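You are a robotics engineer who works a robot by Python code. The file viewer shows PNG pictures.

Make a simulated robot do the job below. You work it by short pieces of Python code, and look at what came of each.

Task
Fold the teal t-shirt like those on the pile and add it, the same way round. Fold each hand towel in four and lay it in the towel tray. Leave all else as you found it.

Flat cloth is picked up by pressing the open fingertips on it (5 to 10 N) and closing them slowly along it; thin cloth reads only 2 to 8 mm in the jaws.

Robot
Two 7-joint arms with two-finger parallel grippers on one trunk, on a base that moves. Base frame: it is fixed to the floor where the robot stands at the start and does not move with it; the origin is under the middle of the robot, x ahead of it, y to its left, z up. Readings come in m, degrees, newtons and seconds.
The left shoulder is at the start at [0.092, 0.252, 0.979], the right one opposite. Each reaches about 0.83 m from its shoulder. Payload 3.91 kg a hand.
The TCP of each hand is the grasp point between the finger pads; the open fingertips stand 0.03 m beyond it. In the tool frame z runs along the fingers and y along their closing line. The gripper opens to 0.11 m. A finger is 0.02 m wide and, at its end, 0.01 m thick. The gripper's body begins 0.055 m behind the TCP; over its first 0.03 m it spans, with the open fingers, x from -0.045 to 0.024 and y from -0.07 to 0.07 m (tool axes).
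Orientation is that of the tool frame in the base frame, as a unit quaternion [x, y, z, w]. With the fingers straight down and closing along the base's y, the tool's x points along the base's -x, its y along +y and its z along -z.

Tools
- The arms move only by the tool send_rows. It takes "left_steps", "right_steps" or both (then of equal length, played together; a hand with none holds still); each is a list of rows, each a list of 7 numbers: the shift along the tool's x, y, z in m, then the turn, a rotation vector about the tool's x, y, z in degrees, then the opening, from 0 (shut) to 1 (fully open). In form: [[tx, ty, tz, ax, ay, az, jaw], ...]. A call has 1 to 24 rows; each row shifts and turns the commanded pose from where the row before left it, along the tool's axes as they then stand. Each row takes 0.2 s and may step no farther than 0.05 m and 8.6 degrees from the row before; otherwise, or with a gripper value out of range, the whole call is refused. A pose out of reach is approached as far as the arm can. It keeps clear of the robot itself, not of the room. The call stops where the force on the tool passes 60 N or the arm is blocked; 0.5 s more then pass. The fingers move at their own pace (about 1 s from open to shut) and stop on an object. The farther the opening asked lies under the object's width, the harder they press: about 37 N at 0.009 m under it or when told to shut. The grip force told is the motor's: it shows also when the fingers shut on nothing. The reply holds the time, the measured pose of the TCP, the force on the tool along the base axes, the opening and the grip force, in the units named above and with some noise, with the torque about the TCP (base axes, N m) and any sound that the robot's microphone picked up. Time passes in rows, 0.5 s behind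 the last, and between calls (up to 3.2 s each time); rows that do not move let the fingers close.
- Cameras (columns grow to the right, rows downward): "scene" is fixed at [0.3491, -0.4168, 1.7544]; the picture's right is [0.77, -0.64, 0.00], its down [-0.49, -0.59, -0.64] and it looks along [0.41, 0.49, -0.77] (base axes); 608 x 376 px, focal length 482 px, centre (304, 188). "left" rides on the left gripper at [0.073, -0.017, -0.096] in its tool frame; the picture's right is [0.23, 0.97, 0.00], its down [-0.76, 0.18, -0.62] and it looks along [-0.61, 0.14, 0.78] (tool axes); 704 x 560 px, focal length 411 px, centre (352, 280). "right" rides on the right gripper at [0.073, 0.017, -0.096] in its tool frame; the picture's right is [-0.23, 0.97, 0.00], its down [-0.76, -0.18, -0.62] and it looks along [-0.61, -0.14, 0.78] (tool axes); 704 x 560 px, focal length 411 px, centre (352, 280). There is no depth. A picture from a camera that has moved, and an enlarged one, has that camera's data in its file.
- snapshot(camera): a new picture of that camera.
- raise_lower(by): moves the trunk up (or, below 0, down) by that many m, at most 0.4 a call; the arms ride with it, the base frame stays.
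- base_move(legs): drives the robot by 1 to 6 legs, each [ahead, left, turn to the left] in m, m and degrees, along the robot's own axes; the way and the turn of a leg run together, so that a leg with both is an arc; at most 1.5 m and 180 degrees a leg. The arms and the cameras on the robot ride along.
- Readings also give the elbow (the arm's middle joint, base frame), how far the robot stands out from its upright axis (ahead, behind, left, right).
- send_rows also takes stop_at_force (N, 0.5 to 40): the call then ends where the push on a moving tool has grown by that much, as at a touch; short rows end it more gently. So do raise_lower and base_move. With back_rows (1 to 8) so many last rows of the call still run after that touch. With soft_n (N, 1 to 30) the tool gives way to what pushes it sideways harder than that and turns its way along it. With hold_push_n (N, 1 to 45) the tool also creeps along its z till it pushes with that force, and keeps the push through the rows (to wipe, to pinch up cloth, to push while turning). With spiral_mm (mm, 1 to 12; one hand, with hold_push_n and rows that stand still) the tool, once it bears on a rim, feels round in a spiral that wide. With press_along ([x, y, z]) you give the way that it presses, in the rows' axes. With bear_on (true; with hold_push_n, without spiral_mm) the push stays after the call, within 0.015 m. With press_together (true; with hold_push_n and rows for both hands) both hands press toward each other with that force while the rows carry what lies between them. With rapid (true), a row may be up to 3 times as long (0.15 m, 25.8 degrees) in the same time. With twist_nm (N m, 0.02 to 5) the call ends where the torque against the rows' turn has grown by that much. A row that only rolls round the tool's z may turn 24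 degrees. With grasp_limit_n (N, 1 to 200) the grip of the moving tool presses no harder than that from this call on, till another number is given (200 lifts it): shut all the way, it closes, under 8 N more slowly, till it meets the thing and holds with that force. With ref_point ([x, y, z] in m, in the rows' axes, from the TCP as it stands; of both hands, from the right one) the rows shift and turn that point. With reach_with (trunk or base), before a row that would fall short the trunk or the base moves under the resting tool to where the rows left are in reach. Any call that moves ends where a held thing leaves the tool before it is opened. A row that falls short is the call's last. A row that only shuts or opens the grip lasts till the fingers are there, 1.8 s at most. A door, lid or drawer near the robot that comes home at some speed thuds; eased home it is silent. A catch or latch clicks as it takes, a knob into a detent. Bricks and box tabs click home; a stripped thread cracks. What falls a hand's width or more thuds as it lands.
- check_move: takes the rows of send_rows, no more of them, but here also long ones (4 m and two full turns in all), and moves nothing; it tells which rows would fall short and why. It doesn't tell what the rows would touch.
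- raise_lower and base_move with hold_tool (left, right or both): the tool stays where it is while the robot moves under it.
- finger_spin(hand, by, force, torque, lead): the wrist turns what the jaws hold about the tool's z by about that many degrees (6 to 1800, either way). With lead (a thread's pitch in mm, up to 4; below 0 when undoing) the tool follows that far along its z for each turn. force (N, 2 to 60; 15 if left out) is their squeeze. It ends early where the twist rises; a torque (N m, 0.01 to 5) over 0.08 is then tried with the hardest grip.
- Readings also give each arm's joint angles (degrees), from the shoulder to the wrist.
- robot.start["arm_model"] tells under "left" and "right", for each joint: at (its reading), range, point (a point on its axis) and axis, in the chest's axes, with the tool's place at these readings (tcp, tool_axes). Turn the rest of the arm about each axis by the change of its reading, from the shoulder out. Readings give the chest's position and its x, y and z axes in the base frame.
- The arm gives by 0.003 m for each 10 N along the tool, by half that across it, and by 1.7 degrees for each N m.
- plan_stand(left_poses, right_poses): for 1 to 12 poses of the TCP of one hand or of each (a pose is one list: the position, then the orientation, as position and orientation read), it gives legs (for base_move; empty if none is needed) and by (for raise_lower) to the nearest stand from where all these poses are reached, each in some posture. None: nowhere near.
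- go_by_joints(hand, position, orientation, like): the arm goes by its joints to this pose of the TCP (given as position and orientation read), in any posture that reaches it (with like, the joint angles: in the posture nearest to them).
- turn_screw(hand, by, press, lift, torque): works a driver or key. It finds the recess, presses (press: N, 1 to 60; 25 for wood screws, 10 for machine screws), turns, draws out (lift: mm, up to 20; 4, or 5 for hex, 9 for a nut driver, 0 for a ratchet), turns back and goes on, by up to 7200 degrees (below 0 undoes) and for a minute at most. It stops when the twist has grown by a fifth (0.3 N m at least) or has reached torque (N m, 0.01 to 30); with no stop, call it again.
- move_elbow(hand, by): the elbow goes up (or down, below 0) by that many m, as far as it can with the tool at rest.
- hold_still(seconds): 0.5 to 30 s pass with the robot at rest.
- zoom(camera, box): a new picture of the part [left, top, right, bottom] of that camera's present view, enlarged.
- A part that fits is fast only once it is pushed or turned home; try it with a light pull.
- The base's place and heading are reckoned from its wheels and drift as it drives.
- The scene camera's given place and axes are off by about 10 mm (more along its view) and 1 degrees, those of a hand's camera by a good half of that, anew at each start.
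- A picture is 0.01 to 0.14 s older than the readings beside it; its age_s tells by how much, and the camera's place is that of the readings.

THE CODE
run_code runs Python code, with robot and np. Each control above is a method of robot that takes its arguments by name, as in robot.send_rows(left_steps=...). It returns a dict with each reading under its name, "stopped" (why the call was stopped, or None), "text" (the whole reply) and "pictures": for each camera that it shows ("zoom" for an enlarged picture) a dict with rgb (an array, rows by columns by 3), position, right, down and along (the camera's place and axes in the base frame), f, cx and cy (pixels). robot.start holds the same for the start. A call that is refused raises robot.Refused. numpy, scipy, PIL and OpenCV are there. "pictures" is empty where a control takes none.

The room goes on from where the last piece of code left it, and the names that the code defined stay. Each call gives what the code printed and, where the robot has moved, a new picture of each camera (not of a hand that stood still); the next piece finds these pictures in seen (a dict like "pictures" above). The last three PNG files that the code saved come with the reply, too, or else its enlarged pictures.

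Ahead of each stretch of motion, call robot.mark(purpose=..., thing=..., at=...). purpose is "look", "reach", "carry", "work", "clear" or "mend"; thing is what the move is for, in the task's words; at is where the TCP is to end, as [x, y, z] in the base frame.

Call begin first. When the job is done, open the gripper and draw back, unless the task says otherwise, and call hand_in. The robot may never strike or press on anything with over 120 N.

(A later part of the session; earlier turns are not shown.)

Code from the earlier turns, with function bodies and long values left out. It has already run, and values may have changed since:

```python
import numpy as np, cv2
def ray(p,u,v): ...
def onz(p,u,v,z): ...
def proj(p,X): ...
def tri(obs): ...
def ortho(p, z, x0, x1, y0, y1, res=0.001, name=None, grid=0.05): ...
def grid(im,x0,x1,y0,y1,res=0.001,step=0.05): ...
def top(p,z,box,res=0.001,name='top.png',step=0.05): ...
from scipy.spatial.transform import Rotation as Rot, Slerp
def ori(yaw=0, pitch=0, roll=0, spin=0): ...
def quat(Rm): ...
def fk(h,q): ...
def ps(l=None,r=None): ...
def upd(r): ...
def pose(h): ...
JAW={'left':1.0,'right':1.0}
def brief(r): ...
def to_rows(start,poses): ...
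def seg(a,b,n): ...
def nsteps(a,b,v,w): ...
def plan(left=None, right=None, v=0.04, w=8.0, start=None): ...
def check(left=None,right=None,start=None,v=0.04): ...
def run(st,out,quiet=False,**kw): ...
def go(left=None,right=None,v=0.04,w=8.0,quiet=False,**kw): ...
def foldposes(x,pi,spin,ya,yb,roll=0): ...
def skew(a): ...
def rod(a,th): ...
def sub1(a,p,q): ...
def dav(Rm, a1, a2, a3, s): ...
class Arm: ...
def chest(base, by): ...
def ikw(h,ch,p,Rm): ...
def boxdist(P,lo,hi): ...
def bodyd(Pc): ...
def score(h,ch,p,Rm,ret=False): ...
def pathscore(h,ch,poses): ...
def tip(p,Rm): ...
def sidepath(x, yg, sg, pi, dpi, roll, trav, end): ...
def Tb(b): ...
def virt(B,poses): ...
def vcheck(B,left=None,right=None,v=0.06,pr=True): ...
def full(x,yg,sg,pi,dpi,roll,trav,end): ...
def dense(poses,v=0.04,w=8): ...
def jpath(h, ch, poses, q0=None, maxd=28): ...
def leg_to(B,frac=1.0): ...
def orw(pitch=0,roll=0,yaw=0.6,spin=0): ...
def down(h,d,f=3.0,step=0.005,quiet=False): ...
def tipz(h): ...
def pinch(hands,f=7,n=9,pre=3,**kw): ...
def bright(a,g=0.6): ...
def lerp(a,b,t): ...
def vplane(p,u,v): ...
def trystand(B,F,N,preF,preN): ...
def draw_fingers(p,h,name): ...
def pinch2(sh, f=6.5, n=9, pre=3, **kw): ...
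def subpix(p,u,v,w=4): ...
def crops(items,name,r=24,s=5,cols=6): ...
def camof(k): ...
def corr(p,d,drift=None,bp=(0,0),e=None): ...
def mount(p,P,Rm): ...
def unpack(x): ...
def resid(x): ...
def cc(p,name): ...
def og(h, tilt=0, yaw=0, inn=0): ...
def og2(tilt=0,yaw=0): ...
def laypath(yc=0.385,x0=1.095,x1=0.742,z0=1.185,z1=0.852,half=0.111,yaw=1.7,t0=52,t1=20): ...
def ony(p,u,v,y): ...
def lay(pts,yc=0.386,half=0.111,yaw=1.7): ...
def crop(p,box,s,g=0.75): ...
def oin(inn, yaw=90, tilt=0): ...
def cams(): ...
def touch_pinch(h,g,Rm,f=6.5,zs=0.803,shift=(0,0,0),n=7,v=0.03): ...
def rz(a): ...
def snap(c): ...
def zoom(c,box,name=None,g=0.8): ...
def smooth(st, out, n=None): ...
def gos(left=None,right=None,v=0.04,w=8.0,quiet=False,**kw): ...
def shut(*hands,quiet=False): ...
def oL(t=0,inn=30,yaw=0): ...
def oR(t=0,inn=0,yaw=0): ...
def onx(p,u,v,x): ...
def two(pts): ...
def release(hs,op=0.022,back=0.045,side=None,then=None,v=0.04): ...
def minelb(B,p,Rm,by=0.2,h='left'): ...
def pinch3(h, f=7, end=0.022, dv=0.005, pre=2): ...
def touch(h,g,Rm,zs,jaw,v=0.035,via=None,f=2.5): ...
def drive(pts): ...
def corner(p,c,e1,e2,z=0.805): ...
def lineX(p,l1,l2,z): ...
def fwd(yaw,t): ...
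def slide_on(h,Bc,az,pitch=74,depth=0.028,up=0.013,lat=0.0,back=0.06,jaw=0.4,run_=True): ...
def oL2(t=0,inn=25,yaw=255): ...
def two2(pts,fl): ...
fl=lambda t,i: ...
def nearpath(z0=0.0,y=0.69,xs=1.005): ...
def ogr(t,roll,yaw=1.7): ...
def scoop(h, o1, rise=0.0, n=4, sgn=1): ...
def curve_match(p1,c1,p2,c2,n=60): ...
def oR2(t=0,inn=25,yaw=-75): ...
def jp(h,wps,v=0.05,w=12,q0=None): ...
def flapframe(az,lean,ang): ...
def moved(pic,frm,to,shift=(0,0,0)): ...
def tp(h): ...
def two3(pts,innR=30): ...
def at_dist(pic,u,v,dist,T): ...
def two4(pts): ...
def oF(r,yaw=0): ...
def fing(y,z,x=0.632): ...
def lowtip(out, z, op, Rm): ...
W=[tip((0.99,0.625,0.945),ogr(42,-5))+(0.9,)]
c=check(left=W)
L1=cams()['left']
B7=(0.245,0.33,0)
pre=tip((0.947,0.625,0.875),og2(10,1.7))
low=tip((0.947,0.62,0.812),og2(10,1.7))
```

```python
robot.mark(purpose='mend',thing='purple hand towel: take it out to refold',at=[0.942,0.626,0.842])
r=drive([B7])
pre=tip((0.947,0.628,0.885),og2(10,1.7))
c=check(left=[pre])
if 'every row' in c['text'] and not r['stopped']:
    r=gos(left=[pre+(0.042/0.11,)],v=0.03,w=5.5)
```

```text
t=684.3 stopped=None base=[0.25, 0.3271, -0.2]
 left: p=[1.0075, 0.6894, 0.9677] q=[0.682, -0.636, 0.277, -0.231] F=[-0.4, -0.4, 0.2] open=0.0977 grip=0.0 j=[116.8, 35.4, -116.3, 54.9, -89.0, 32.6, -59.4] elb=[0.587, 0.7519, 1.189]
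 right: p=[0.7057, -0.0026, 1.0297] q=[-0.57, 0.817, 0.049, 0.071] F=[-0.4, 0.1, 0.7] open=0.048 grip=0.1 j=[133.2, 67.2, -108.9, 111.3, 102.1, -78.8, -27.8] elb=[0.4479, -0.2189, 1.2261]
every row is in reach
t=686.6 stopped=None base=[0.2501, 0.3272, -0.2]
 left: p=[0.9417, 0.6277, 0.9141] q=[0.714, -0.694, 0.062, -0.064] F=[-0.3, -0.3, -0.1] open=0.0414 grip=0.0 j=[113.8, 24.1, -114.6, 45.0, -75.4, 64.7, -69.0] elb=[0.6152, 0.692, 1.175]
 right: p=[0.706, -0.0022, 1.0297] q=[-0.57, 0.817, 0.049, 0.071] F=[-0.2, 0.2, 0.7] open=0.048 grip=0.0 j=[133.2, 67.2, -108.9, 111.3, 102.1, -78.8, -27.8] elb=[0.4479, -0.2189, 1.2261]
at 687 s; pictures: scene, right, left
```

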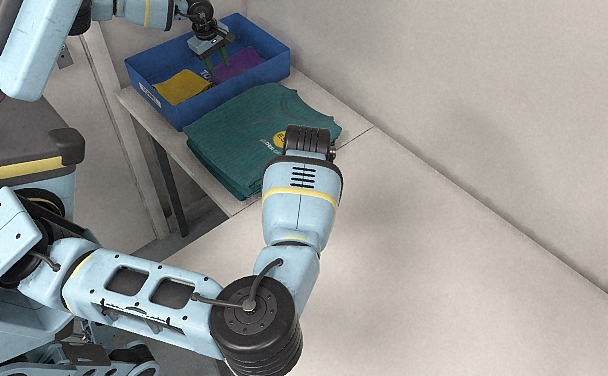

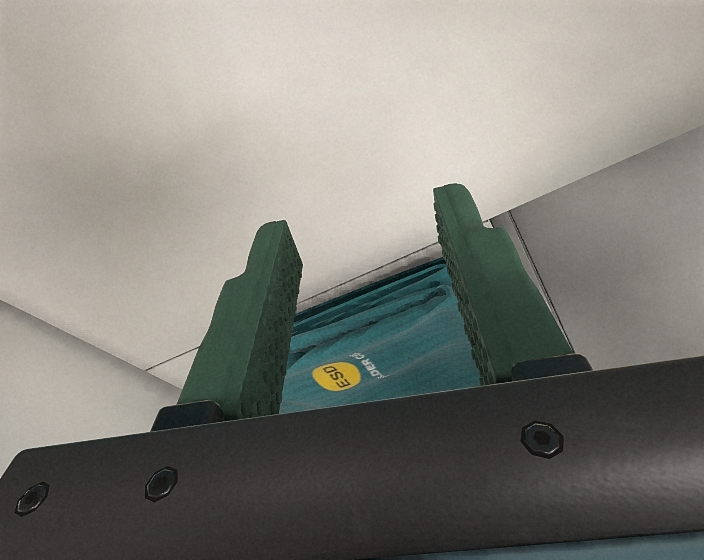

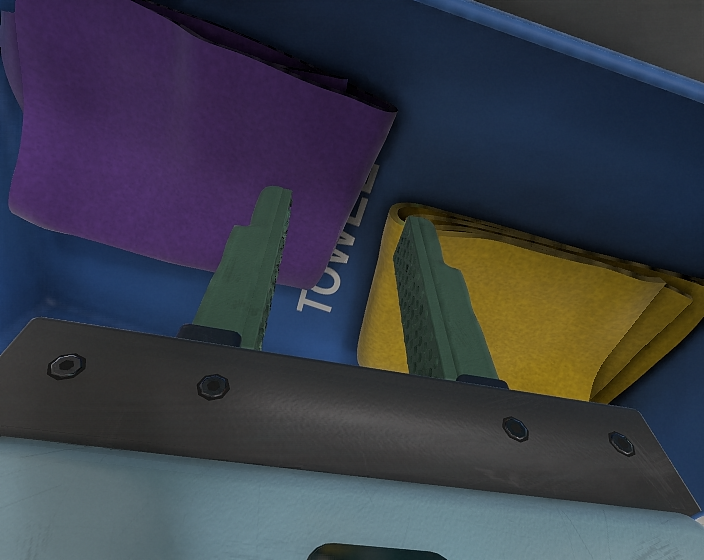

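```python
L1=cams()['left']
for n,uv,z in [('nose corner',(397,112),0.818),('nose',(365,180),0.818),('nose',(322,280),0.818),('inner nose',(348,80),0.814),('yellow',(391,208),0.82),('rim',(480,22),0.895),('rim',(700,103),0.895)]: print(n,onz(L1,*uv,z))
```

```text
nose corner [0.942 0.601 0.818]
nose [0.947 0.638 0.818]
nose [0.954 0.709 0.818]
inner nose [0.968 0.595 0.814]
yellow [0.929 0.647 0.82 ]
rim [0.929 0.555 0.895]
rim [0.87  0.556 0.895]
at 687 s; pictures: none, as the robot has not moved
```

```python
touch('left',(0.948,0.619),og2(10,1.7),0.814,0.042/0.11,v=0.02)
r=pinch3('left',f=5,end=0.02)
```

```text
touch (array([0.948, 0.619, 0.813]), np.float64(0.813343944596898)) True
t=692.3 stopped=None base=[0.2501, 0.3272, -0.2]
 left: p=[0.9436, 0.6197, 0.8437] q=[0.714, -0.694, 0.063, -0.064] F=[-0.1, 0.6, 5.5] open=0.0044 grip=37.0 j=[105.1, 18.9, -113.1, 34.7, -75.5, 60.1, -72.9] elb=[0.6201, 0.6631, 1.1269]
 right: p=[0.7056, -0.0024, 1.0298] q=[-0.57, 0.817, 0.049, 0.071] F=[-0.1, 0.1, 0.8] open=0.048 grip=0.1 j=[133.2, 67.2, -108.9, 111.3, 102.1, -78.8, -27.8] elb=[0.4478, -0.219, 1.2259]
at 692 s; pictures: scene, left
```

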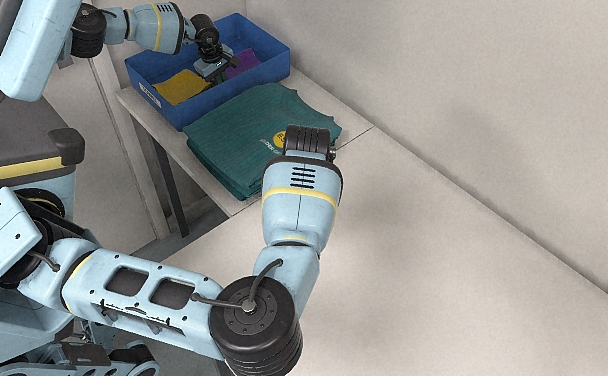

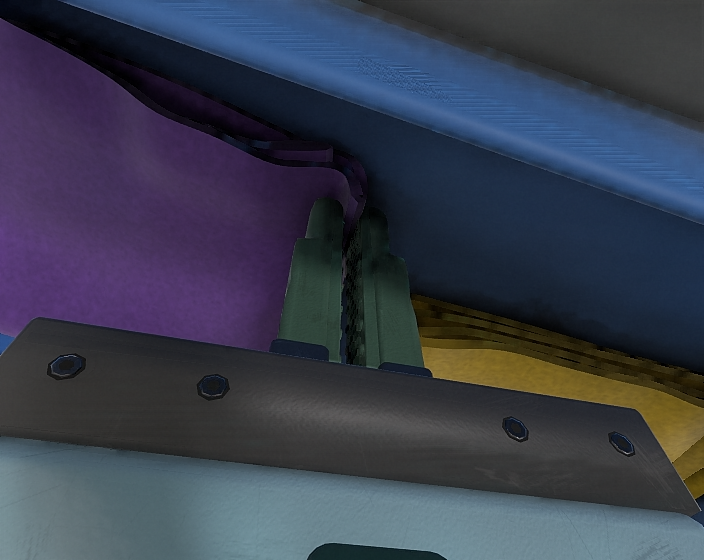

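```python
P=[((0.965,0.62,0.87),16),((0.995,0.63,0.98),28),((0.99,0.63,1.12),30),((0.96,0.61,1.22),28),((0.83,0.46,1.24),12)]
W=[tip(p_,og2(t,1.7)) for p_,t in P]
c=check(left=W)
if 'every row' in c['text']:
    robot.mark(purpose='mend',thing='purple hand towel: take it out to refold',at=[0.72,0.03,1.25])
    r=gos(left=W,v=0.03,w=5.5)
    Z1=zoom('scene',(120,0,340,190),'z1.png',g=0.7)
```

```text
every row is in reach
t=699.6 stopped=None base=[0.2501, 0.3272, -0.2]
 left: p=[0.8267, 0.4589, 1.2675] q=[0.716, -0.691, 0.07, -0.073] F=[-0.2, -0.1, -0.5] open=0.0042 grip=36.9 j=[149.6, 17.4, -105.2, 64.5, -65.3, 94.7, -43.3] elb=[0.564, 0.6531, 1.3699]
 right: p=[0.706, -0.0023, 1.0296] q=[-0.57, 0.817, 0.049, 0.071] F=[-0.3, 0.2, 0.7] open=0.048 grip=0.1 j=[133.3, 67.2, -108.9, 111.3, 102.2, -78.8, -27.8] elb=[0.4481, -0.219, 1.2251]
at 700 s; pictures: scene, left, z1.png
```

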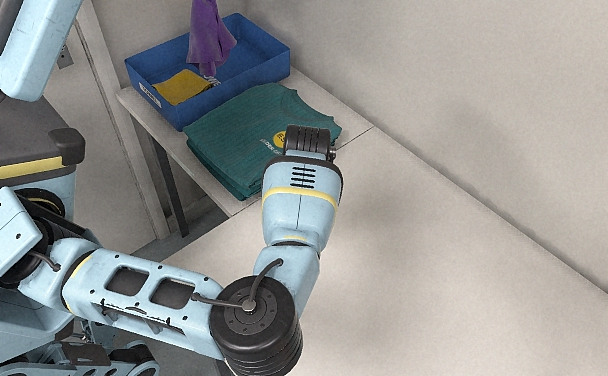

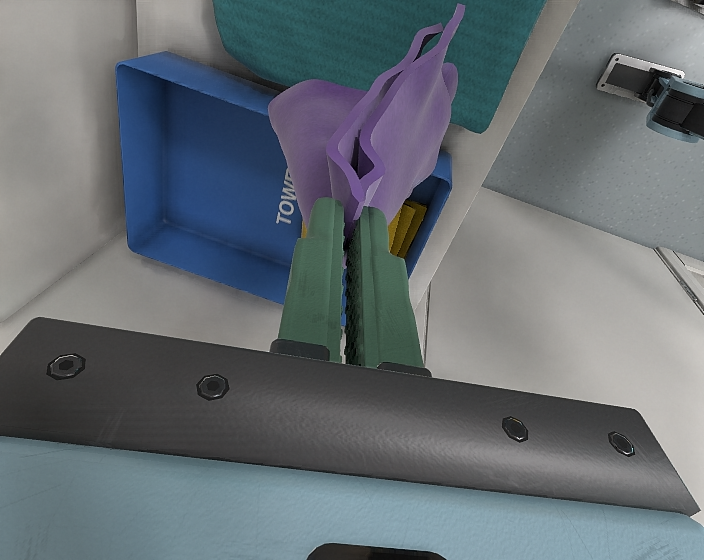

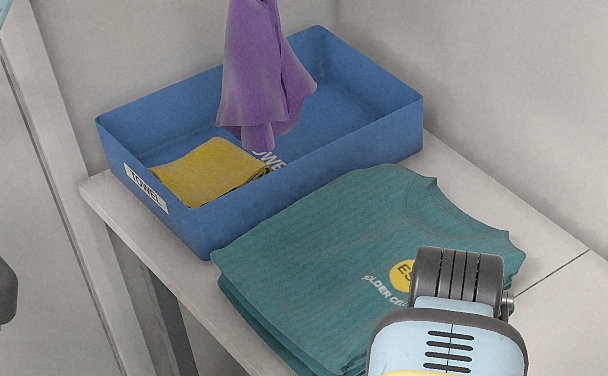

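```python
r=drive([(0.205,0.28,0),(0.2,-0.05,0)])
if not r['stopped']:
    Hl=tip((0.76,0.02,1.22),ori(85,0,0)); Rg=ori(62,74); Bc=np.array([0.73,-0.04,1.06])
    pre=tip(Bc+[0,0,0.01]-0.09*Rg[:,2],Rg)
    c=check(left=[Hl],right=[pre])
    if 'every row' in c['text']:
        robot.mark(purpose='reach',thing='corner of the purple hand towel',at=[0.73,-0.04,1.08])
        r=gos(left=[Hl],right=[(*pre,0.45)],v=0.032,w=5.5)
        upd(robot.hold_still(seconds=2.0))
        Z1=zoom('scene',(250,100,410,300),'z1.png',g=0.7)
```

```text
t=707.2 stopped=None base=[0.2021, -0.054, -0.2]
 left: p=[0.7789, 0.0716, 1.267] q=[0.716, -0.691, 0.07, -0.073] F=[-0.2, -0.7, -0.5] open=0.0042 grip=37.6 j=[149.6, 17.4, -105.3, 64.6, -65.3, 94.6, -43.2] elb=[0.5169, 0.2681, 1.37]
 right: p=[0.6581, -0.3885, 1.029] q=[-0.569, 0.818, 0.049, 0.072] F=[-0.3, -0.2, 0.5] open=0.048 grip=0.1 j=[133.3, 67.2, -108.9, 111.3, 102.2, -78.8, -27.8] elb=[0.3999, -0.603, 1.2251]
every row is in reach
t=711.4 stopped=None base=[0.1983, -0.0559, 0.2]
 left: p=[0.7597, 0.0223, 1.2505] q=[-0.674, 0.738, -0.003, 0.001] F=[-0.5, -0.2, -0.5] open=0.004 grip=37.4 j=[145.6, 8.8, -102.5, 54.9, -59.3, 103.0, -49.0] elb=[0.5361, 0.219, 1.355]
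 right: p=[0.6748, -0.1405, 1.1036] q=[-0.412, 0.684, 0.313, 0.515] F=[-1.1, 0.4, 0.5] open=0.048 grip=0.0 j=[113.0, 58.8, -95.0, 127.2, 61.6, -13.5, 27.1] elb=[0.4499, -0.576, 1.1769]
at 713 s; pictures: scene, right, left, z1.png
```

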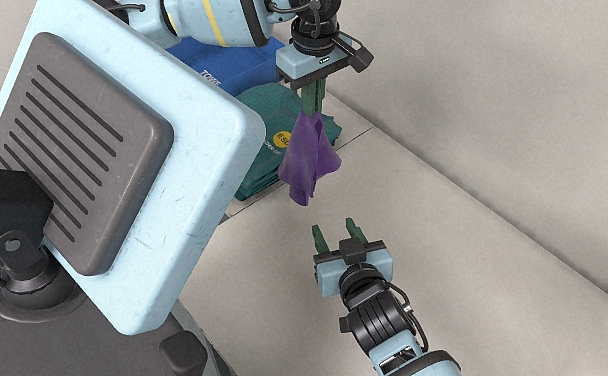

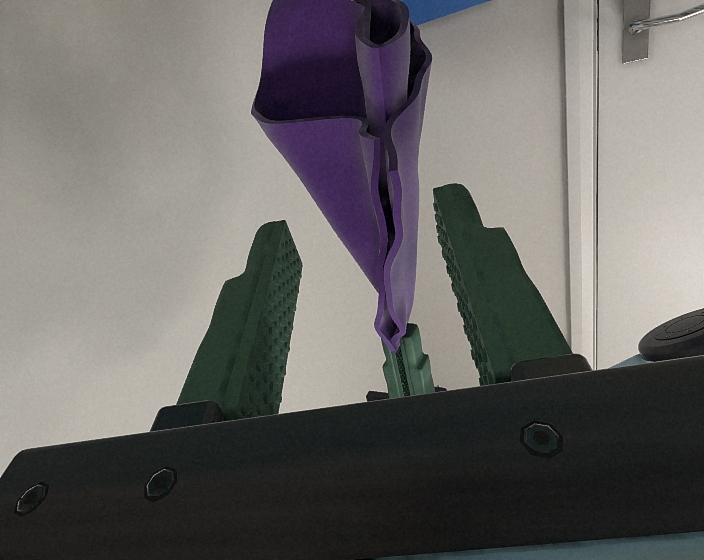

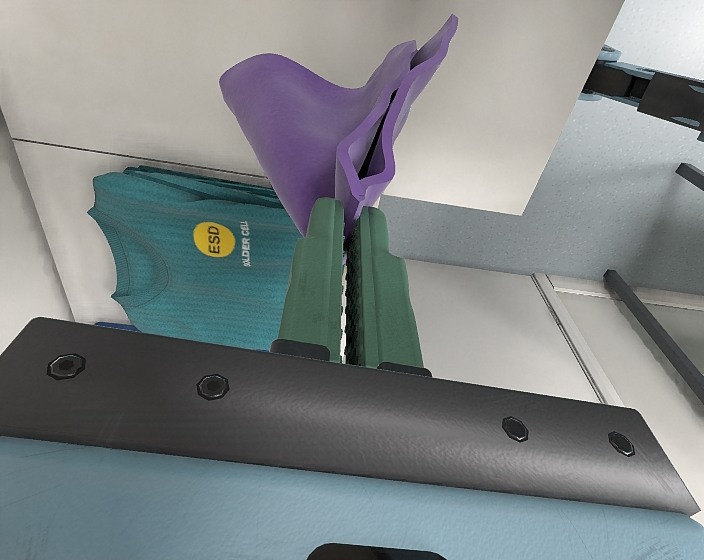

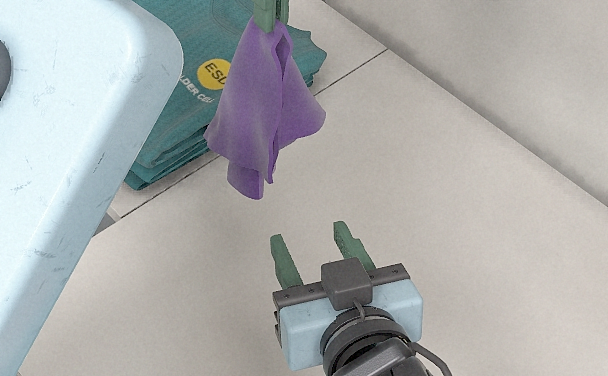

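```python
L1=snap('left'); R1=snap('right'); ZR=zoom('right',(330,90,450,260),'z2.png',g=0.5); ZL=zoom('left',(350,0,480,130),'z3.png',g=0.6); Z1=zoom('scene',(280,150,345,215),'z1.png',g=0.6)
print(tri([(L1,455,14),(R1,393,172)]),tri([(L1,414,42),(R1,377,140)]))
```

```text
(array([ 0.712, -0.04 ,  1.09 ]), [array([-1.9, -1.7]), array([2.7, 0. ])]) (array([ 0.728, -0.022,  1.074]), [array([-1.2, -1.1]), array([ 1.7, -0.1])])
at 713 s; pictures: z2.png, z3.png, z1.png
```

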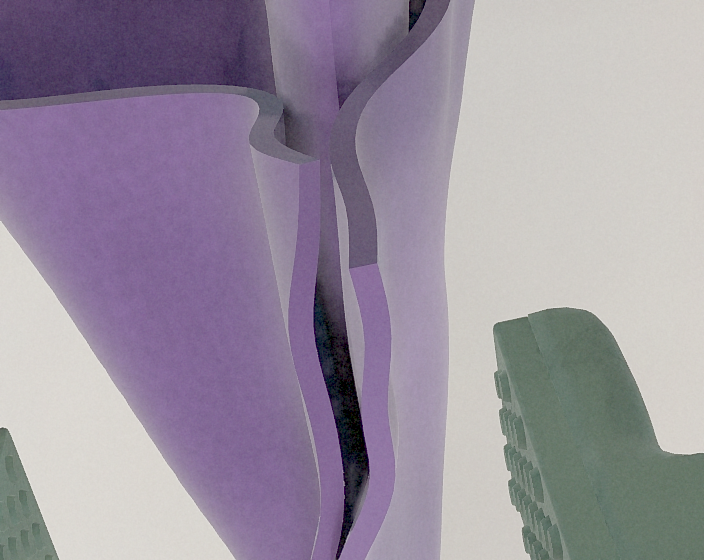

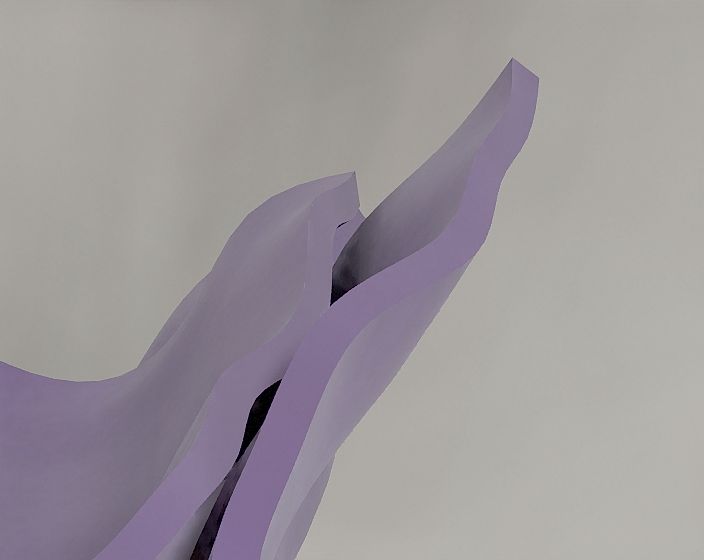

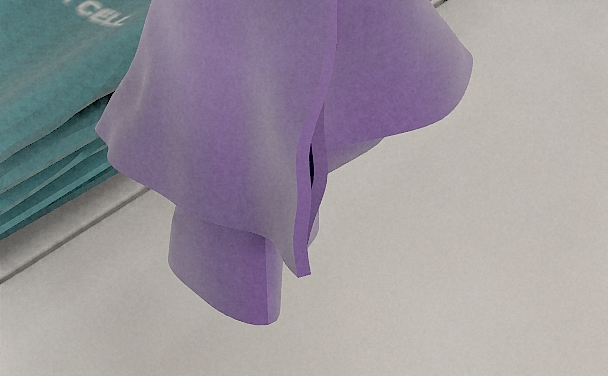

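```python
A=np.array([0.712,-0.040,1.090]); Rg=ori(57,64)
fin=tip(A+0.017*Rg[:,2]-0.019*Rg[:,0],Rg); mid=(fin[0]-0.04*Rg[:,2],Rg)
c=check(right=[mid,fin])
if 'every row' in c['text']:
    r=go(right=[(*mid,0.36),(*fin,0.3)],v=[0.015,0.008],w=3)
    ZR2=zoom('right',(280,120,450,330),'z2.png',g=0.5); ZL2=zoom('left',(350,0,520,130),'z3.png',g=0.6)
```

```text
every row is in reach
t=716.1 stopped=None base=[0.1983, -0.0559, 0.2]
 left: p=[0.7598, 0.0224, 1.2496] q=[-0.674, 0.738, -0.003, 0.001] F=[-0.3, -0.3, -0.3] open=0.004 grip=37.0 j=[145.1, 8.8, -102.6, 55.0, -59.4, 102.7, -49.0] elb=[0.5359, 0.2191, 1.3559]
 right: p=[0.7103, -0.0427, 1.1121] q=[-0.403, 0.746, 0.251, 0.467] F=[-0.9, 0.1, 0.7] open=0.033 grip=0.0 j=[113.5, 36.9, -88.7, 117.3, 53.6, -35.6, 43.5] elb=[0.5352, -0.4829, 1.187]
at 716 s; pictures: scene, right, z2.png, z3.png
```

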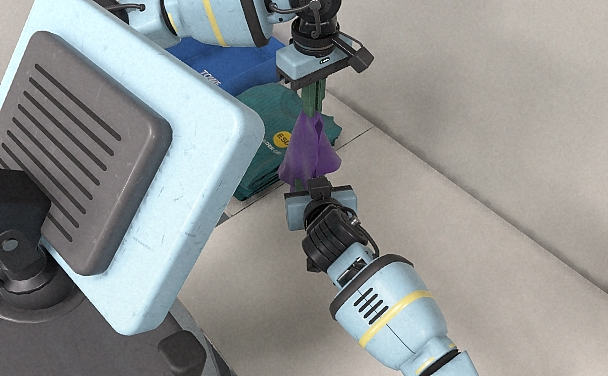

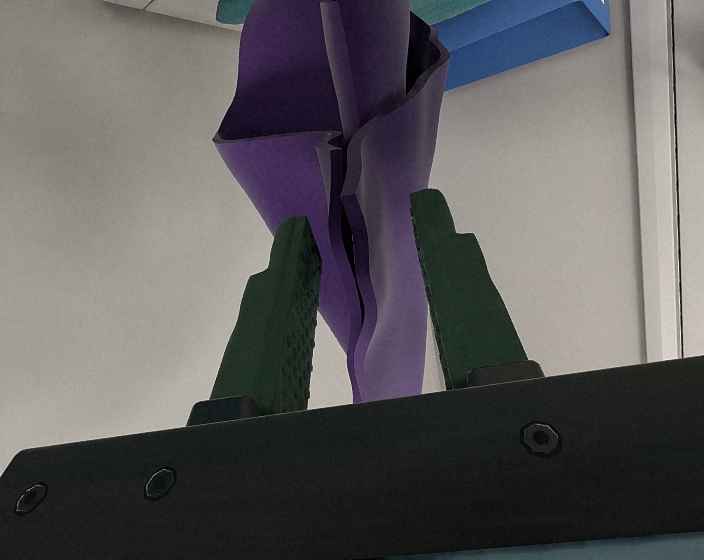

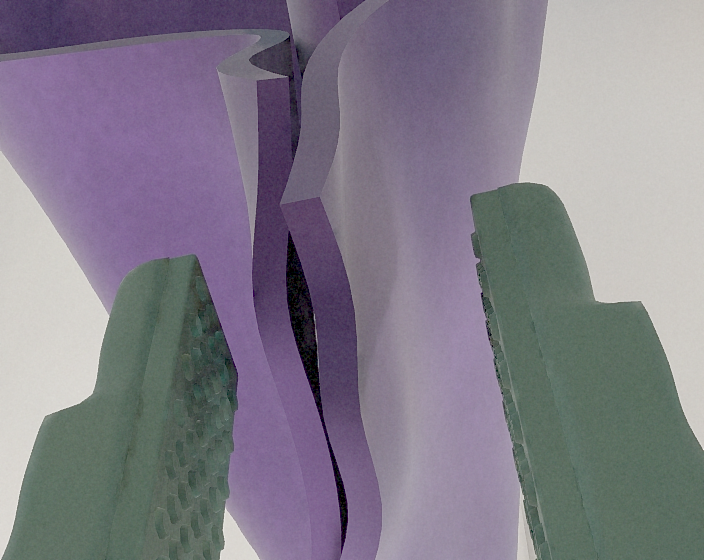

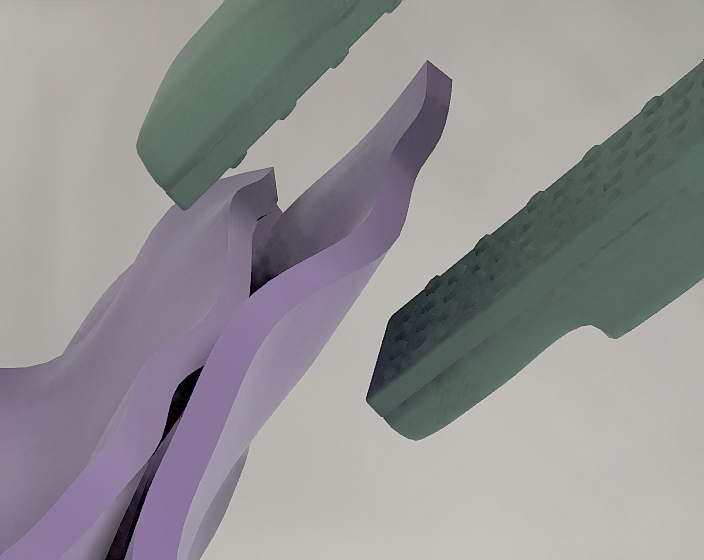

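```python
p,Rm=pose('right')
for a,b,c_ in [((363,266),(301,201),(440,70)),((310,162),(272,80),(274,185))]:
    X,e=tri([(ZR,*a),(ZR2,*b)]); print(Rm.T@(X-p),e)
    X,e=tri([(ZL2,*c_),(ZR2,*b)]); print(Rm.T@(X-p),e)
print(proj(ZL2,p+Rm@np.array([-0.01,0.0165,0.03])),proj(ZL2,p+Rm@np.array([-0.01,-0.0165,0.03])))
```

```text
[ 0.024 -0.001  0.008] [array([ 2.5, -6.6]), array([-3.7,  9.6])]
[0.022 0.001 0.013] [array([ -9.7, -15. ]), array([21. ,  0.1])]
[ 0.028 -0.004  0.034] [array([ 2.5, -4.9]), array([-3.3,  6.5])]
[ 0.025 -0.003  0.042] [array([ -8.6, -13.1]), array([17.1, -0.1])]
[369.092 355.9  ] [195.486 168.347]
at 716 s; pictures: none, as the robot has not moved
```

```python
r=upd(robot.send_rows(right_steps=[[0.003,0,-0.001,0,0,0,0.22],[0.002,0,-0.001,0,0,0,0.15],[0,0,0,0,0,0,0],[0,0,0,0,0,0,0]])); JAW['right']=0.0; brief(r)
ZR2=zoom('right',(280,120,450,330),'z2.png',g=0.5); ZL2=zoom('left',(350,0,520,130),'z3.png',g=0.6)
```

```text
t=717.6 stopped=None base=[0.1983, -0.0559, 0.2]
 left: p=[0.7599, 0.0225, 1.2497] q=[-0.674, 0.738, -0.003, 0.001] F=[-0.2, -0.4, -0.3] open=0.004 grip=37.2 j=[145.1, 8.8, -102.6, 55.0, -59.4, 102.7, -49.0] elb=[0.5359, 0.2191, 1.3559]
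 right: p=[0.7084, -0.0462, 1.1084] q=[-0.402, 0.746, 0.25, 0.468] F=[-0.9, 0.4, 0.8] open=0.0037 grip=37.4 j=[112.9, 37.6, -88.7, 118.0, 52.7, -35.6, 43.7] elb=[0.5331, -0.4858, 1.1839]
at 718 s; pictures: scene, right, z2.png, z3.png
```

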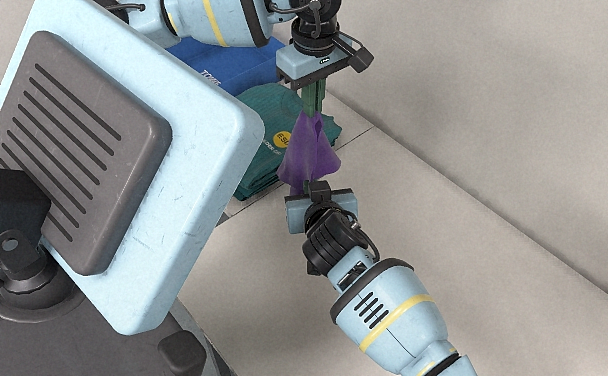

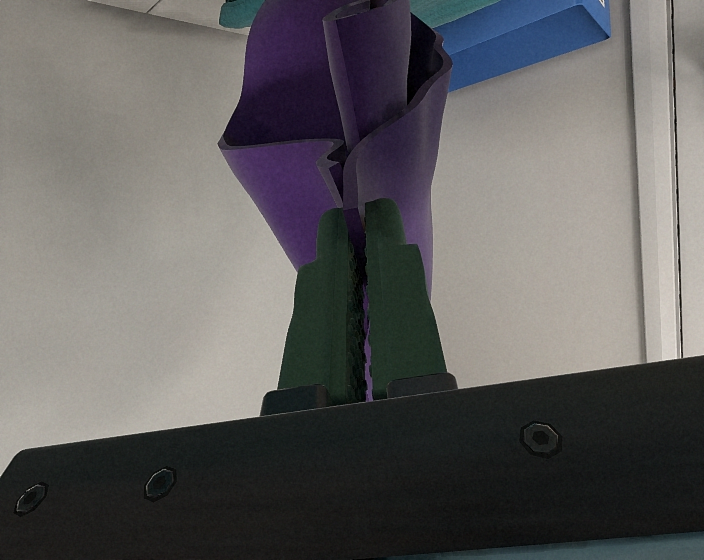

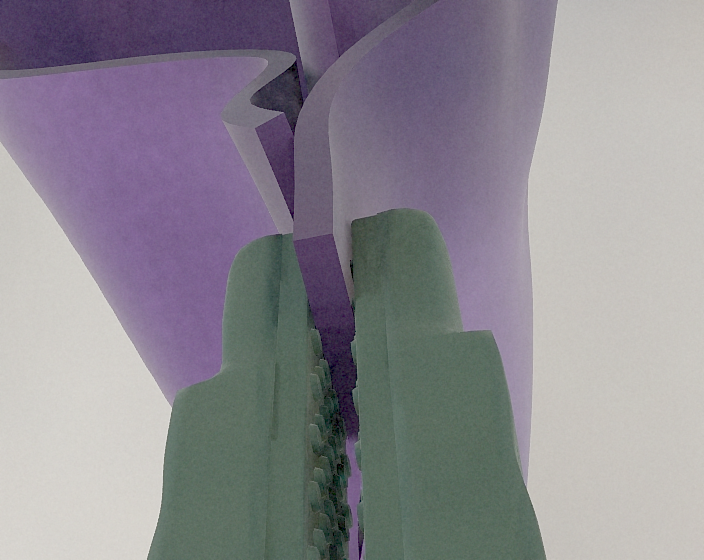

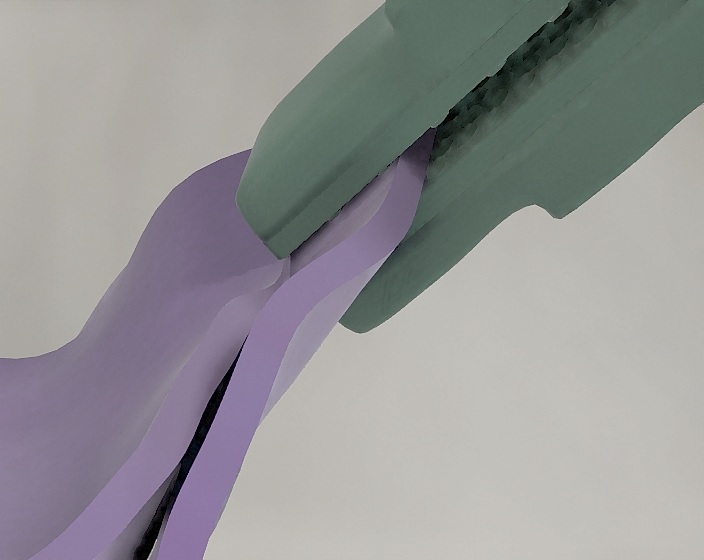

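```python
print(np.linalg.norm(tp('left')-tp('right')))
A_r=tip((0.69,-0.145,1.20),ori(72,30)); A_l=tip((0.73,-0.02,1.18),ori(80,-15))
c=check(left=[A_l],right=[A_r])
print(np.linalg.norm(np.array([0.69,-0.145,1.20])-[0.73,-0.02,1.18]))
```

```text
0.13767117486017028
every row is in reach
0.13275918047351754
at 718 s; pictures: scene
```

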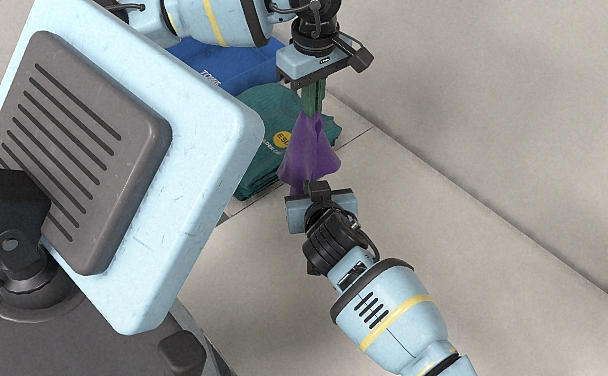

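```python
robot.mark(purpose='work',thing='purple hand towel: hang it from one corner',at=[0.68,-0.21,1.25])
r=gos(left=[A_l],right=[A_r],v=0.028,w=5.5)
Z1=zoom('scene',(270,100,410,280),'z1.png',g=0.6)
```

```text
t=720.2 stopped=None base=[0.1983, -0.0559, 0.2]
 left: p=[0.7312, -0.0134, 1.2099] q=[-0.638, 0.758, -0.082, -0.106] F=[-1.3, -4.0, 1.7] open=0.0042 grip=37.2 j=[138.8, 16.8, -96.6, 70.6, -54.7, 89.3, -44.5] elb=[0.544, 0.2641, 1.329]
 right: p=[0.6857, -0.1579, 1.226] q=[-0.57, 0.781, 0.151, 0.206] F=[0.7, 4.2, -1.2] open=0.0035 grip=37.5 j=[135.6, 39.6, -85.6, 99.2, 116.6, -76.6, -8.8] elb=[0.5012, -0.4958, 1.2968]
at 720 s; pictures: scene, right, left, z1.png
```

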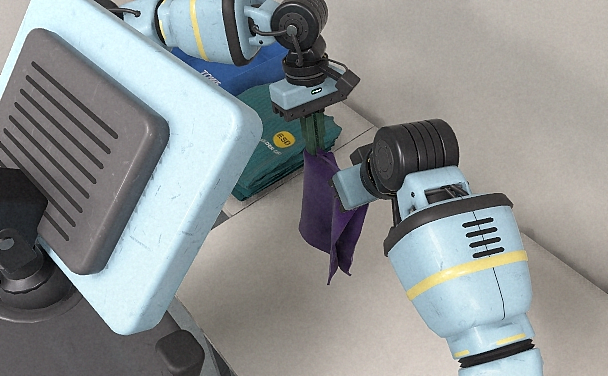

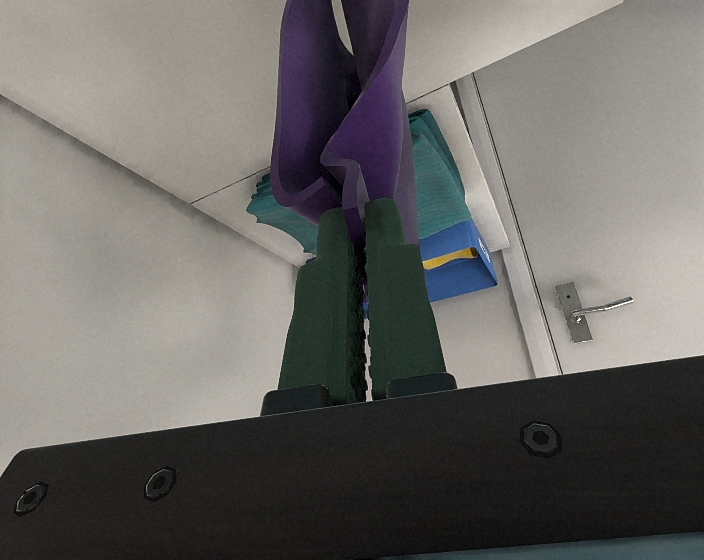

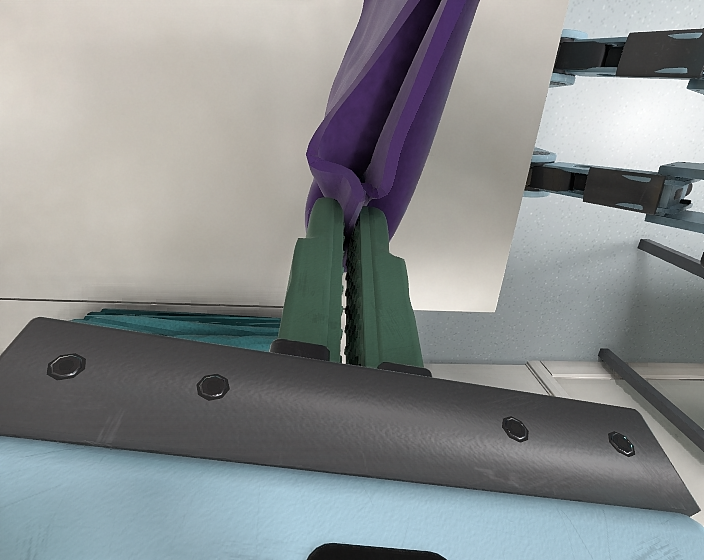

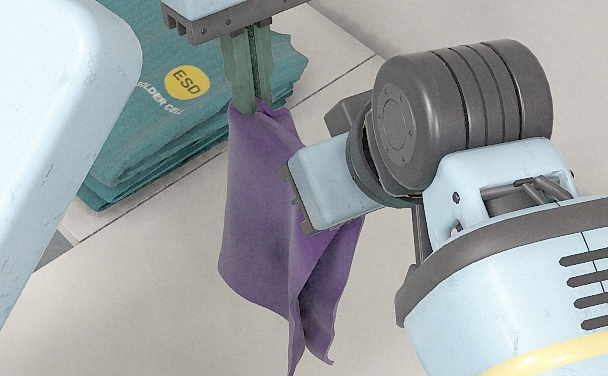

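```python
ZR2=zoom('right',(260,110,450,290),'z2.png',g=0.45)
```

```text
at 722 s; pictures: z2.png
```

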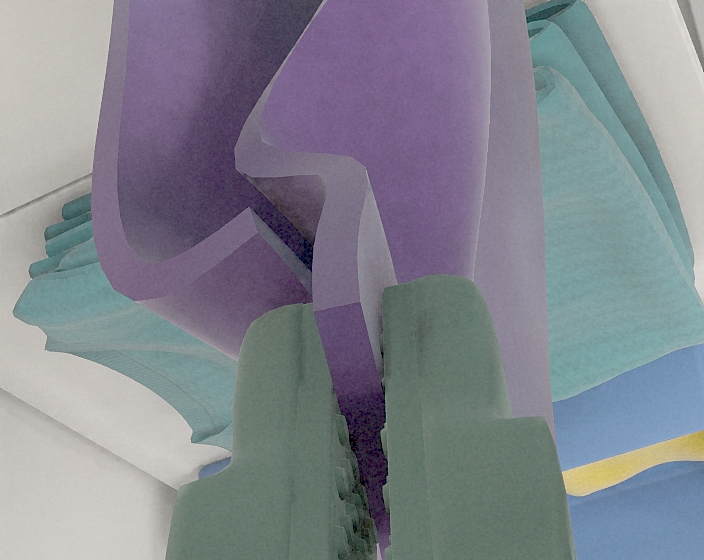

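```python
robot.mark(purpose='mend',thing='corner of the purple hand towel: free the nipped second layer',at=[0.68,-0.085,1.07])
# same relation of the two hands as at the grasp, 4 cm lower and nearer
sh=np.array([-0.03,-0.04,-0.04])
Lg=(np.array([0.7599,0.0225,1.2497])+sh,Rot.from_quat([-0.674,0.738,-0.003,0.001]).as_matrix())
Rg0=Rot.from_quat([-0.402,0.746,0.25,0.468]).as_matrix(); pg=np.array([0.7084,-0.0462,1.1084])+sh
c=check(left=[Lg],right=[(pg,Rg0)])
if 'every row' in c['text']:
    r=gos(left=[Lg],right=[(pg+[0.002,0.003,0.002],Rg0)],v=0.025,w=5,quiet=True)
    r=upd(robot.send_rows(right_steps=[[0,0,0,0,0,0,0.25]]*2)); JAW['right']=0.25; brief(r)
    ZR2=zoom('right',(280,120,450,330),'z2.png',g=0.5); ZL2=zoom('left',(350,0,520,130),'z3.png',g=0.6)
```

```text
every row is in reach
t=726.0 stopped=None base=[0.1983, -0.0559, 0.2]
 left: p=[0.7299, -0.0163, 1.2089] q=[-0.673, 0.74, -0.004, 0.005] F=[-0.3, -0.5, -0.3] open=0.004 grip=37.2 j=[144.6, 9.6, -102.8, 67.8, -58.8, 95.6, -39.0] elb=[0.5381, 0.2232, 1.3511]
 right: p=[0.6812, -0.0837, 1.0711] q=[-0.4, 0.745, 0.253, 0.47] F=[-1.2, 0.2, 0.6] open=0.0273 grip=0.0 j=[107.9, 45.7, -90.0, 126.0, 44.7, -33.7, 46.5] elb=[0.505, -0.524, 1.159]
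at 727 s; pictures: scene, right, left, z2.png, z3.png
```

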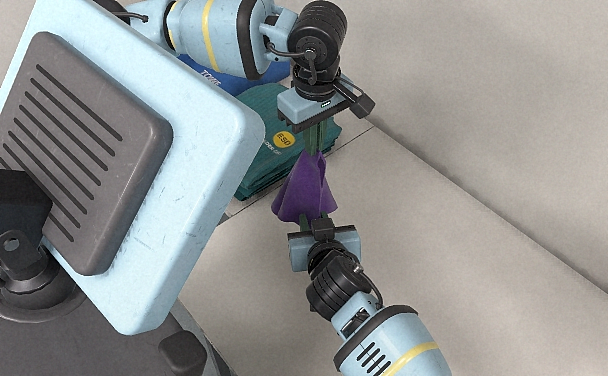

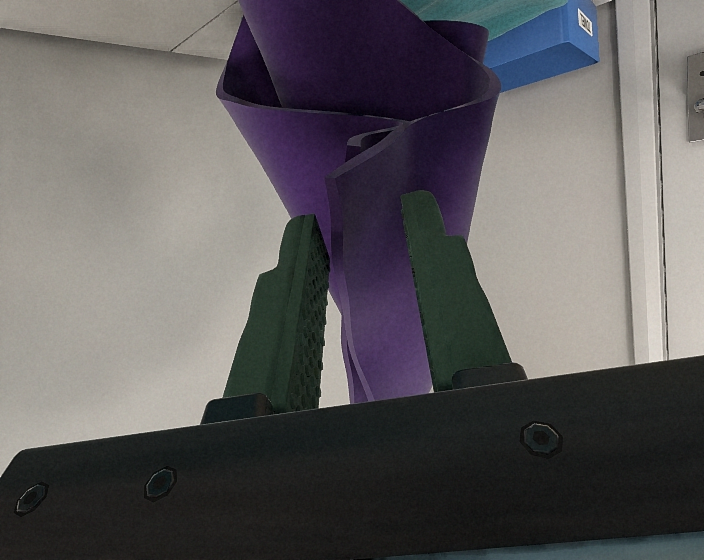

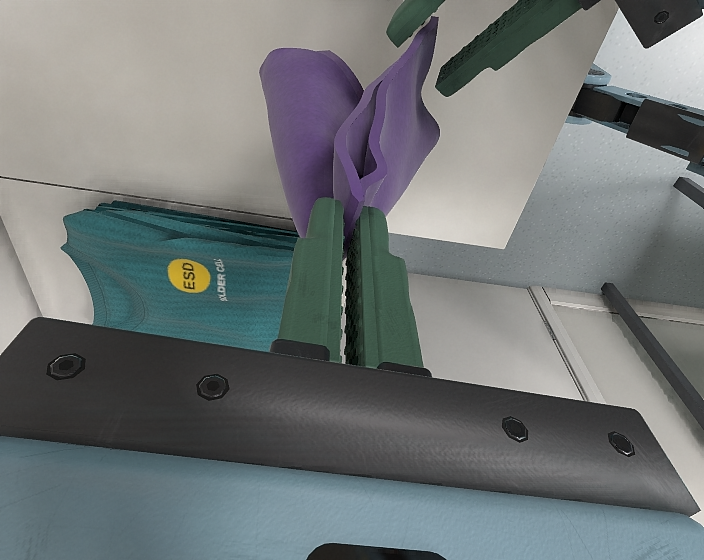

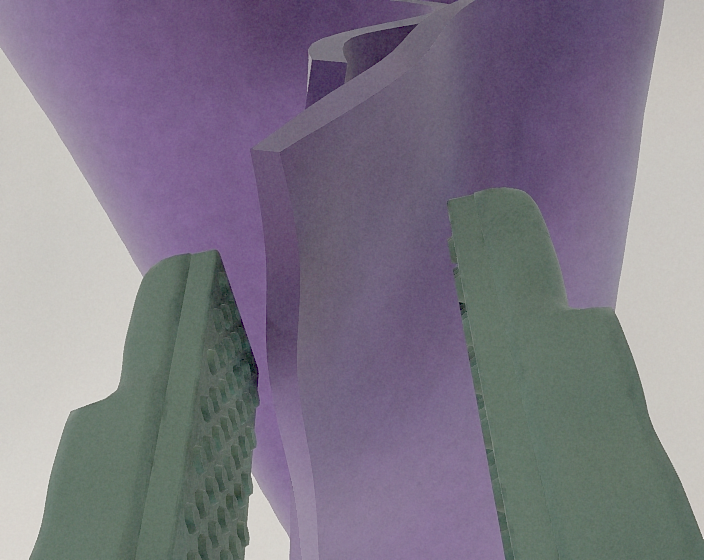

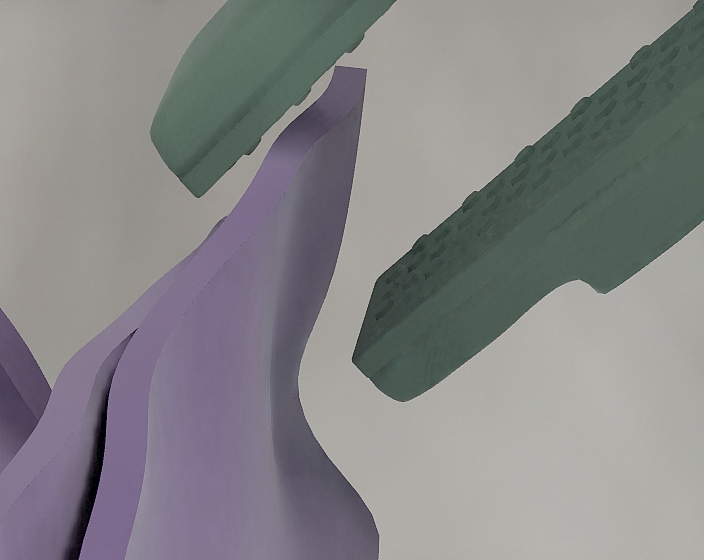

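```python
p,Rm=pose('right')
off=np.array([(180+370)/2-(369.1+195.5)/2,(210+400)/2-(355.9+168.3)/2]); 
pr=(proj(ZL2,p+Rm@np.array([-0.01,0.0137,0.03]))+proj(ZL2,p+Rm@np.array([-0.01,-0.0137,0.03])))/2
d=pr-np.array([(197+354)/2,(198+360)/2]); print(off,d)
for b,c_ in [((266,150),(350,67)),((325,62),(222,222))]:
    X,e=tri([(ZL2,*(np.array(c_)+d)),(ZR2,*b)]); print(Rm.T@(X-p),e)
```

```text
[-7.3 42.9] [ 11.418 -40.039]
[ 0.025 -0.005  0.022] [array([1.7, 2.8]), array([-3.6,  0.2])]
[ 0.024 -0.001  0.048] [array([10.7, 14.5]), array([-19.1,   0.7])]
at 727 s; pictures: none, as the robot has not moved
```

```python
r=upd(robot.send_rows(right_steps=[[0.004,-0.002,0.003,0,4,0,0.24],[0.004,-0.001,0.004,0,4,0,0.2],[0,0,0,0,0,0,0.14],[0,0,0,0,0,0,0],[0,0,0,0,0,0,0]])); JAW['right']=0.0; brief(r)
ZR2=zoom('right',(280,120,450,330),'z2.png',g=0.5); ZL2=zoom('left',(350,0,520,130),'z3.png',g=0.6)
```

```text
t=729.5 stopped=None base=[0.1983, -0.0559, 0.2]
 left: p=[0.7299, -0.0162, 1.2089] q=[-0.673, 0.74, -0.004, 0.005] F=[-0.4, -0.3, -0.5] open=0.004 grip=36.9 j=[144.6, 9.6, -102.8, 67.8, -58.8, 95.6, -39.0] elb=[0.5381, 0.2232, 1.3511]
 right: p=[0.6854, -0.0831, 1.0613] q=[-0.418, 0.776, 0.224, 0.417] F=[-1.0, 0.2, 0.6] open=0.0033 grip=36.8 j=[114.8, 42.9, -95.2, 123.1, 55.9, -36.7, 41.5] elb=[0.5149, -0.5119, 1.187]
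at 730 s; pictures: scene, right, z2.png, z3.png
```

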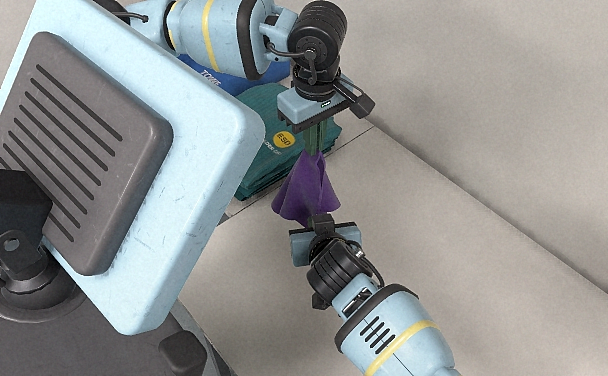

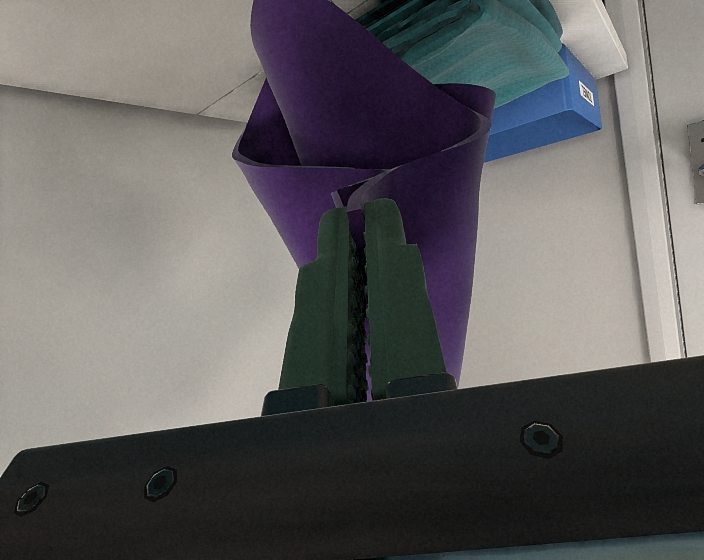

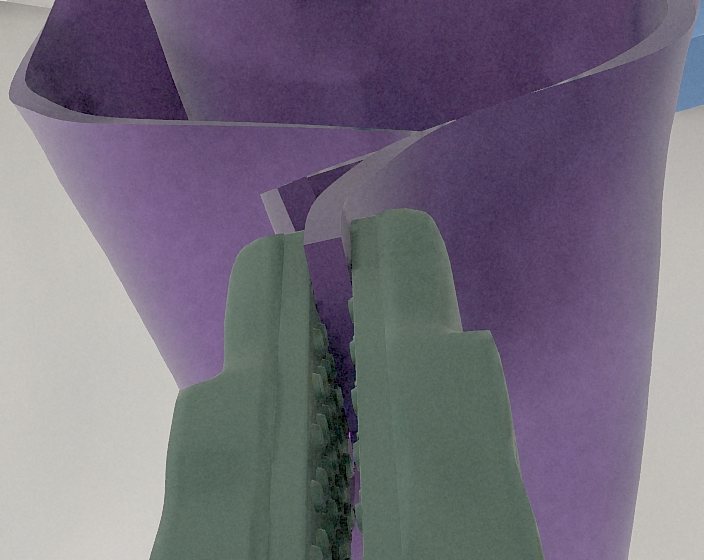

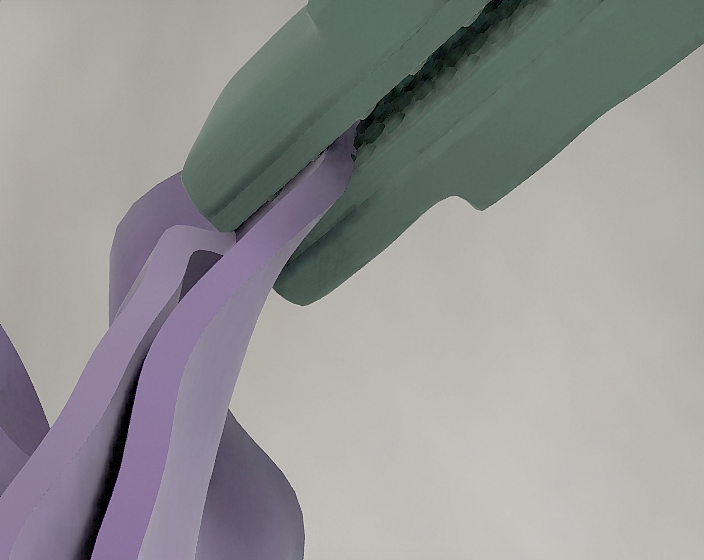

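```python
print(np.linalg.norm(tp('left')-tp('right')))
A_r=tip((0.685,-0.16,1.20),ori(74,25)); A_l=tip((0.715,-0.04,1.17),ori(80,-18))
c=check(left=[A_l],right=[A_r])
if 'every row' in c['text']:
    robot.mark(purpose='work',thing='purple hand towel: hang it from one corner',at=[0.68,-0.21,1.25])
    r=gos(left=[A_l],right=[A_r],v=0.028,w=5.5)
    Z1=zoom('scene',(270,120,410,300),'z1.png',g=0.6)
```

```text
0.1452251948076595
every row is in reach
t=734.7 stopped=None base=[0.1983, -0.0559, 0.2]
 left: p=[0.717, -0.0311, 1.1987] q=[-0.636, 0.756, -0.102, -0.119] F=[-0.3, -0.8, 0.4] open=0.004 grip=36.9 j=[139.0, 17.8, -95.8, 75.8, -54.4, 84.8, -40.8] elb=[0.546, 0.27, 1.3221]
 right: p=[0.6812, -0.1708, 1.2267] q=[-0.587, 0.78, 0.128, 0.174] F=[-0.2, 0.9, -0.2] open=0.0033 grip=36.8 j=[140.8, 39.2, -89.7, 97.9, 119.7, -80.0, -11.9] elb=[0.4949, -0.4939, 1.3101]
at 735 s; pictures: scene, right, left, z1.png
```

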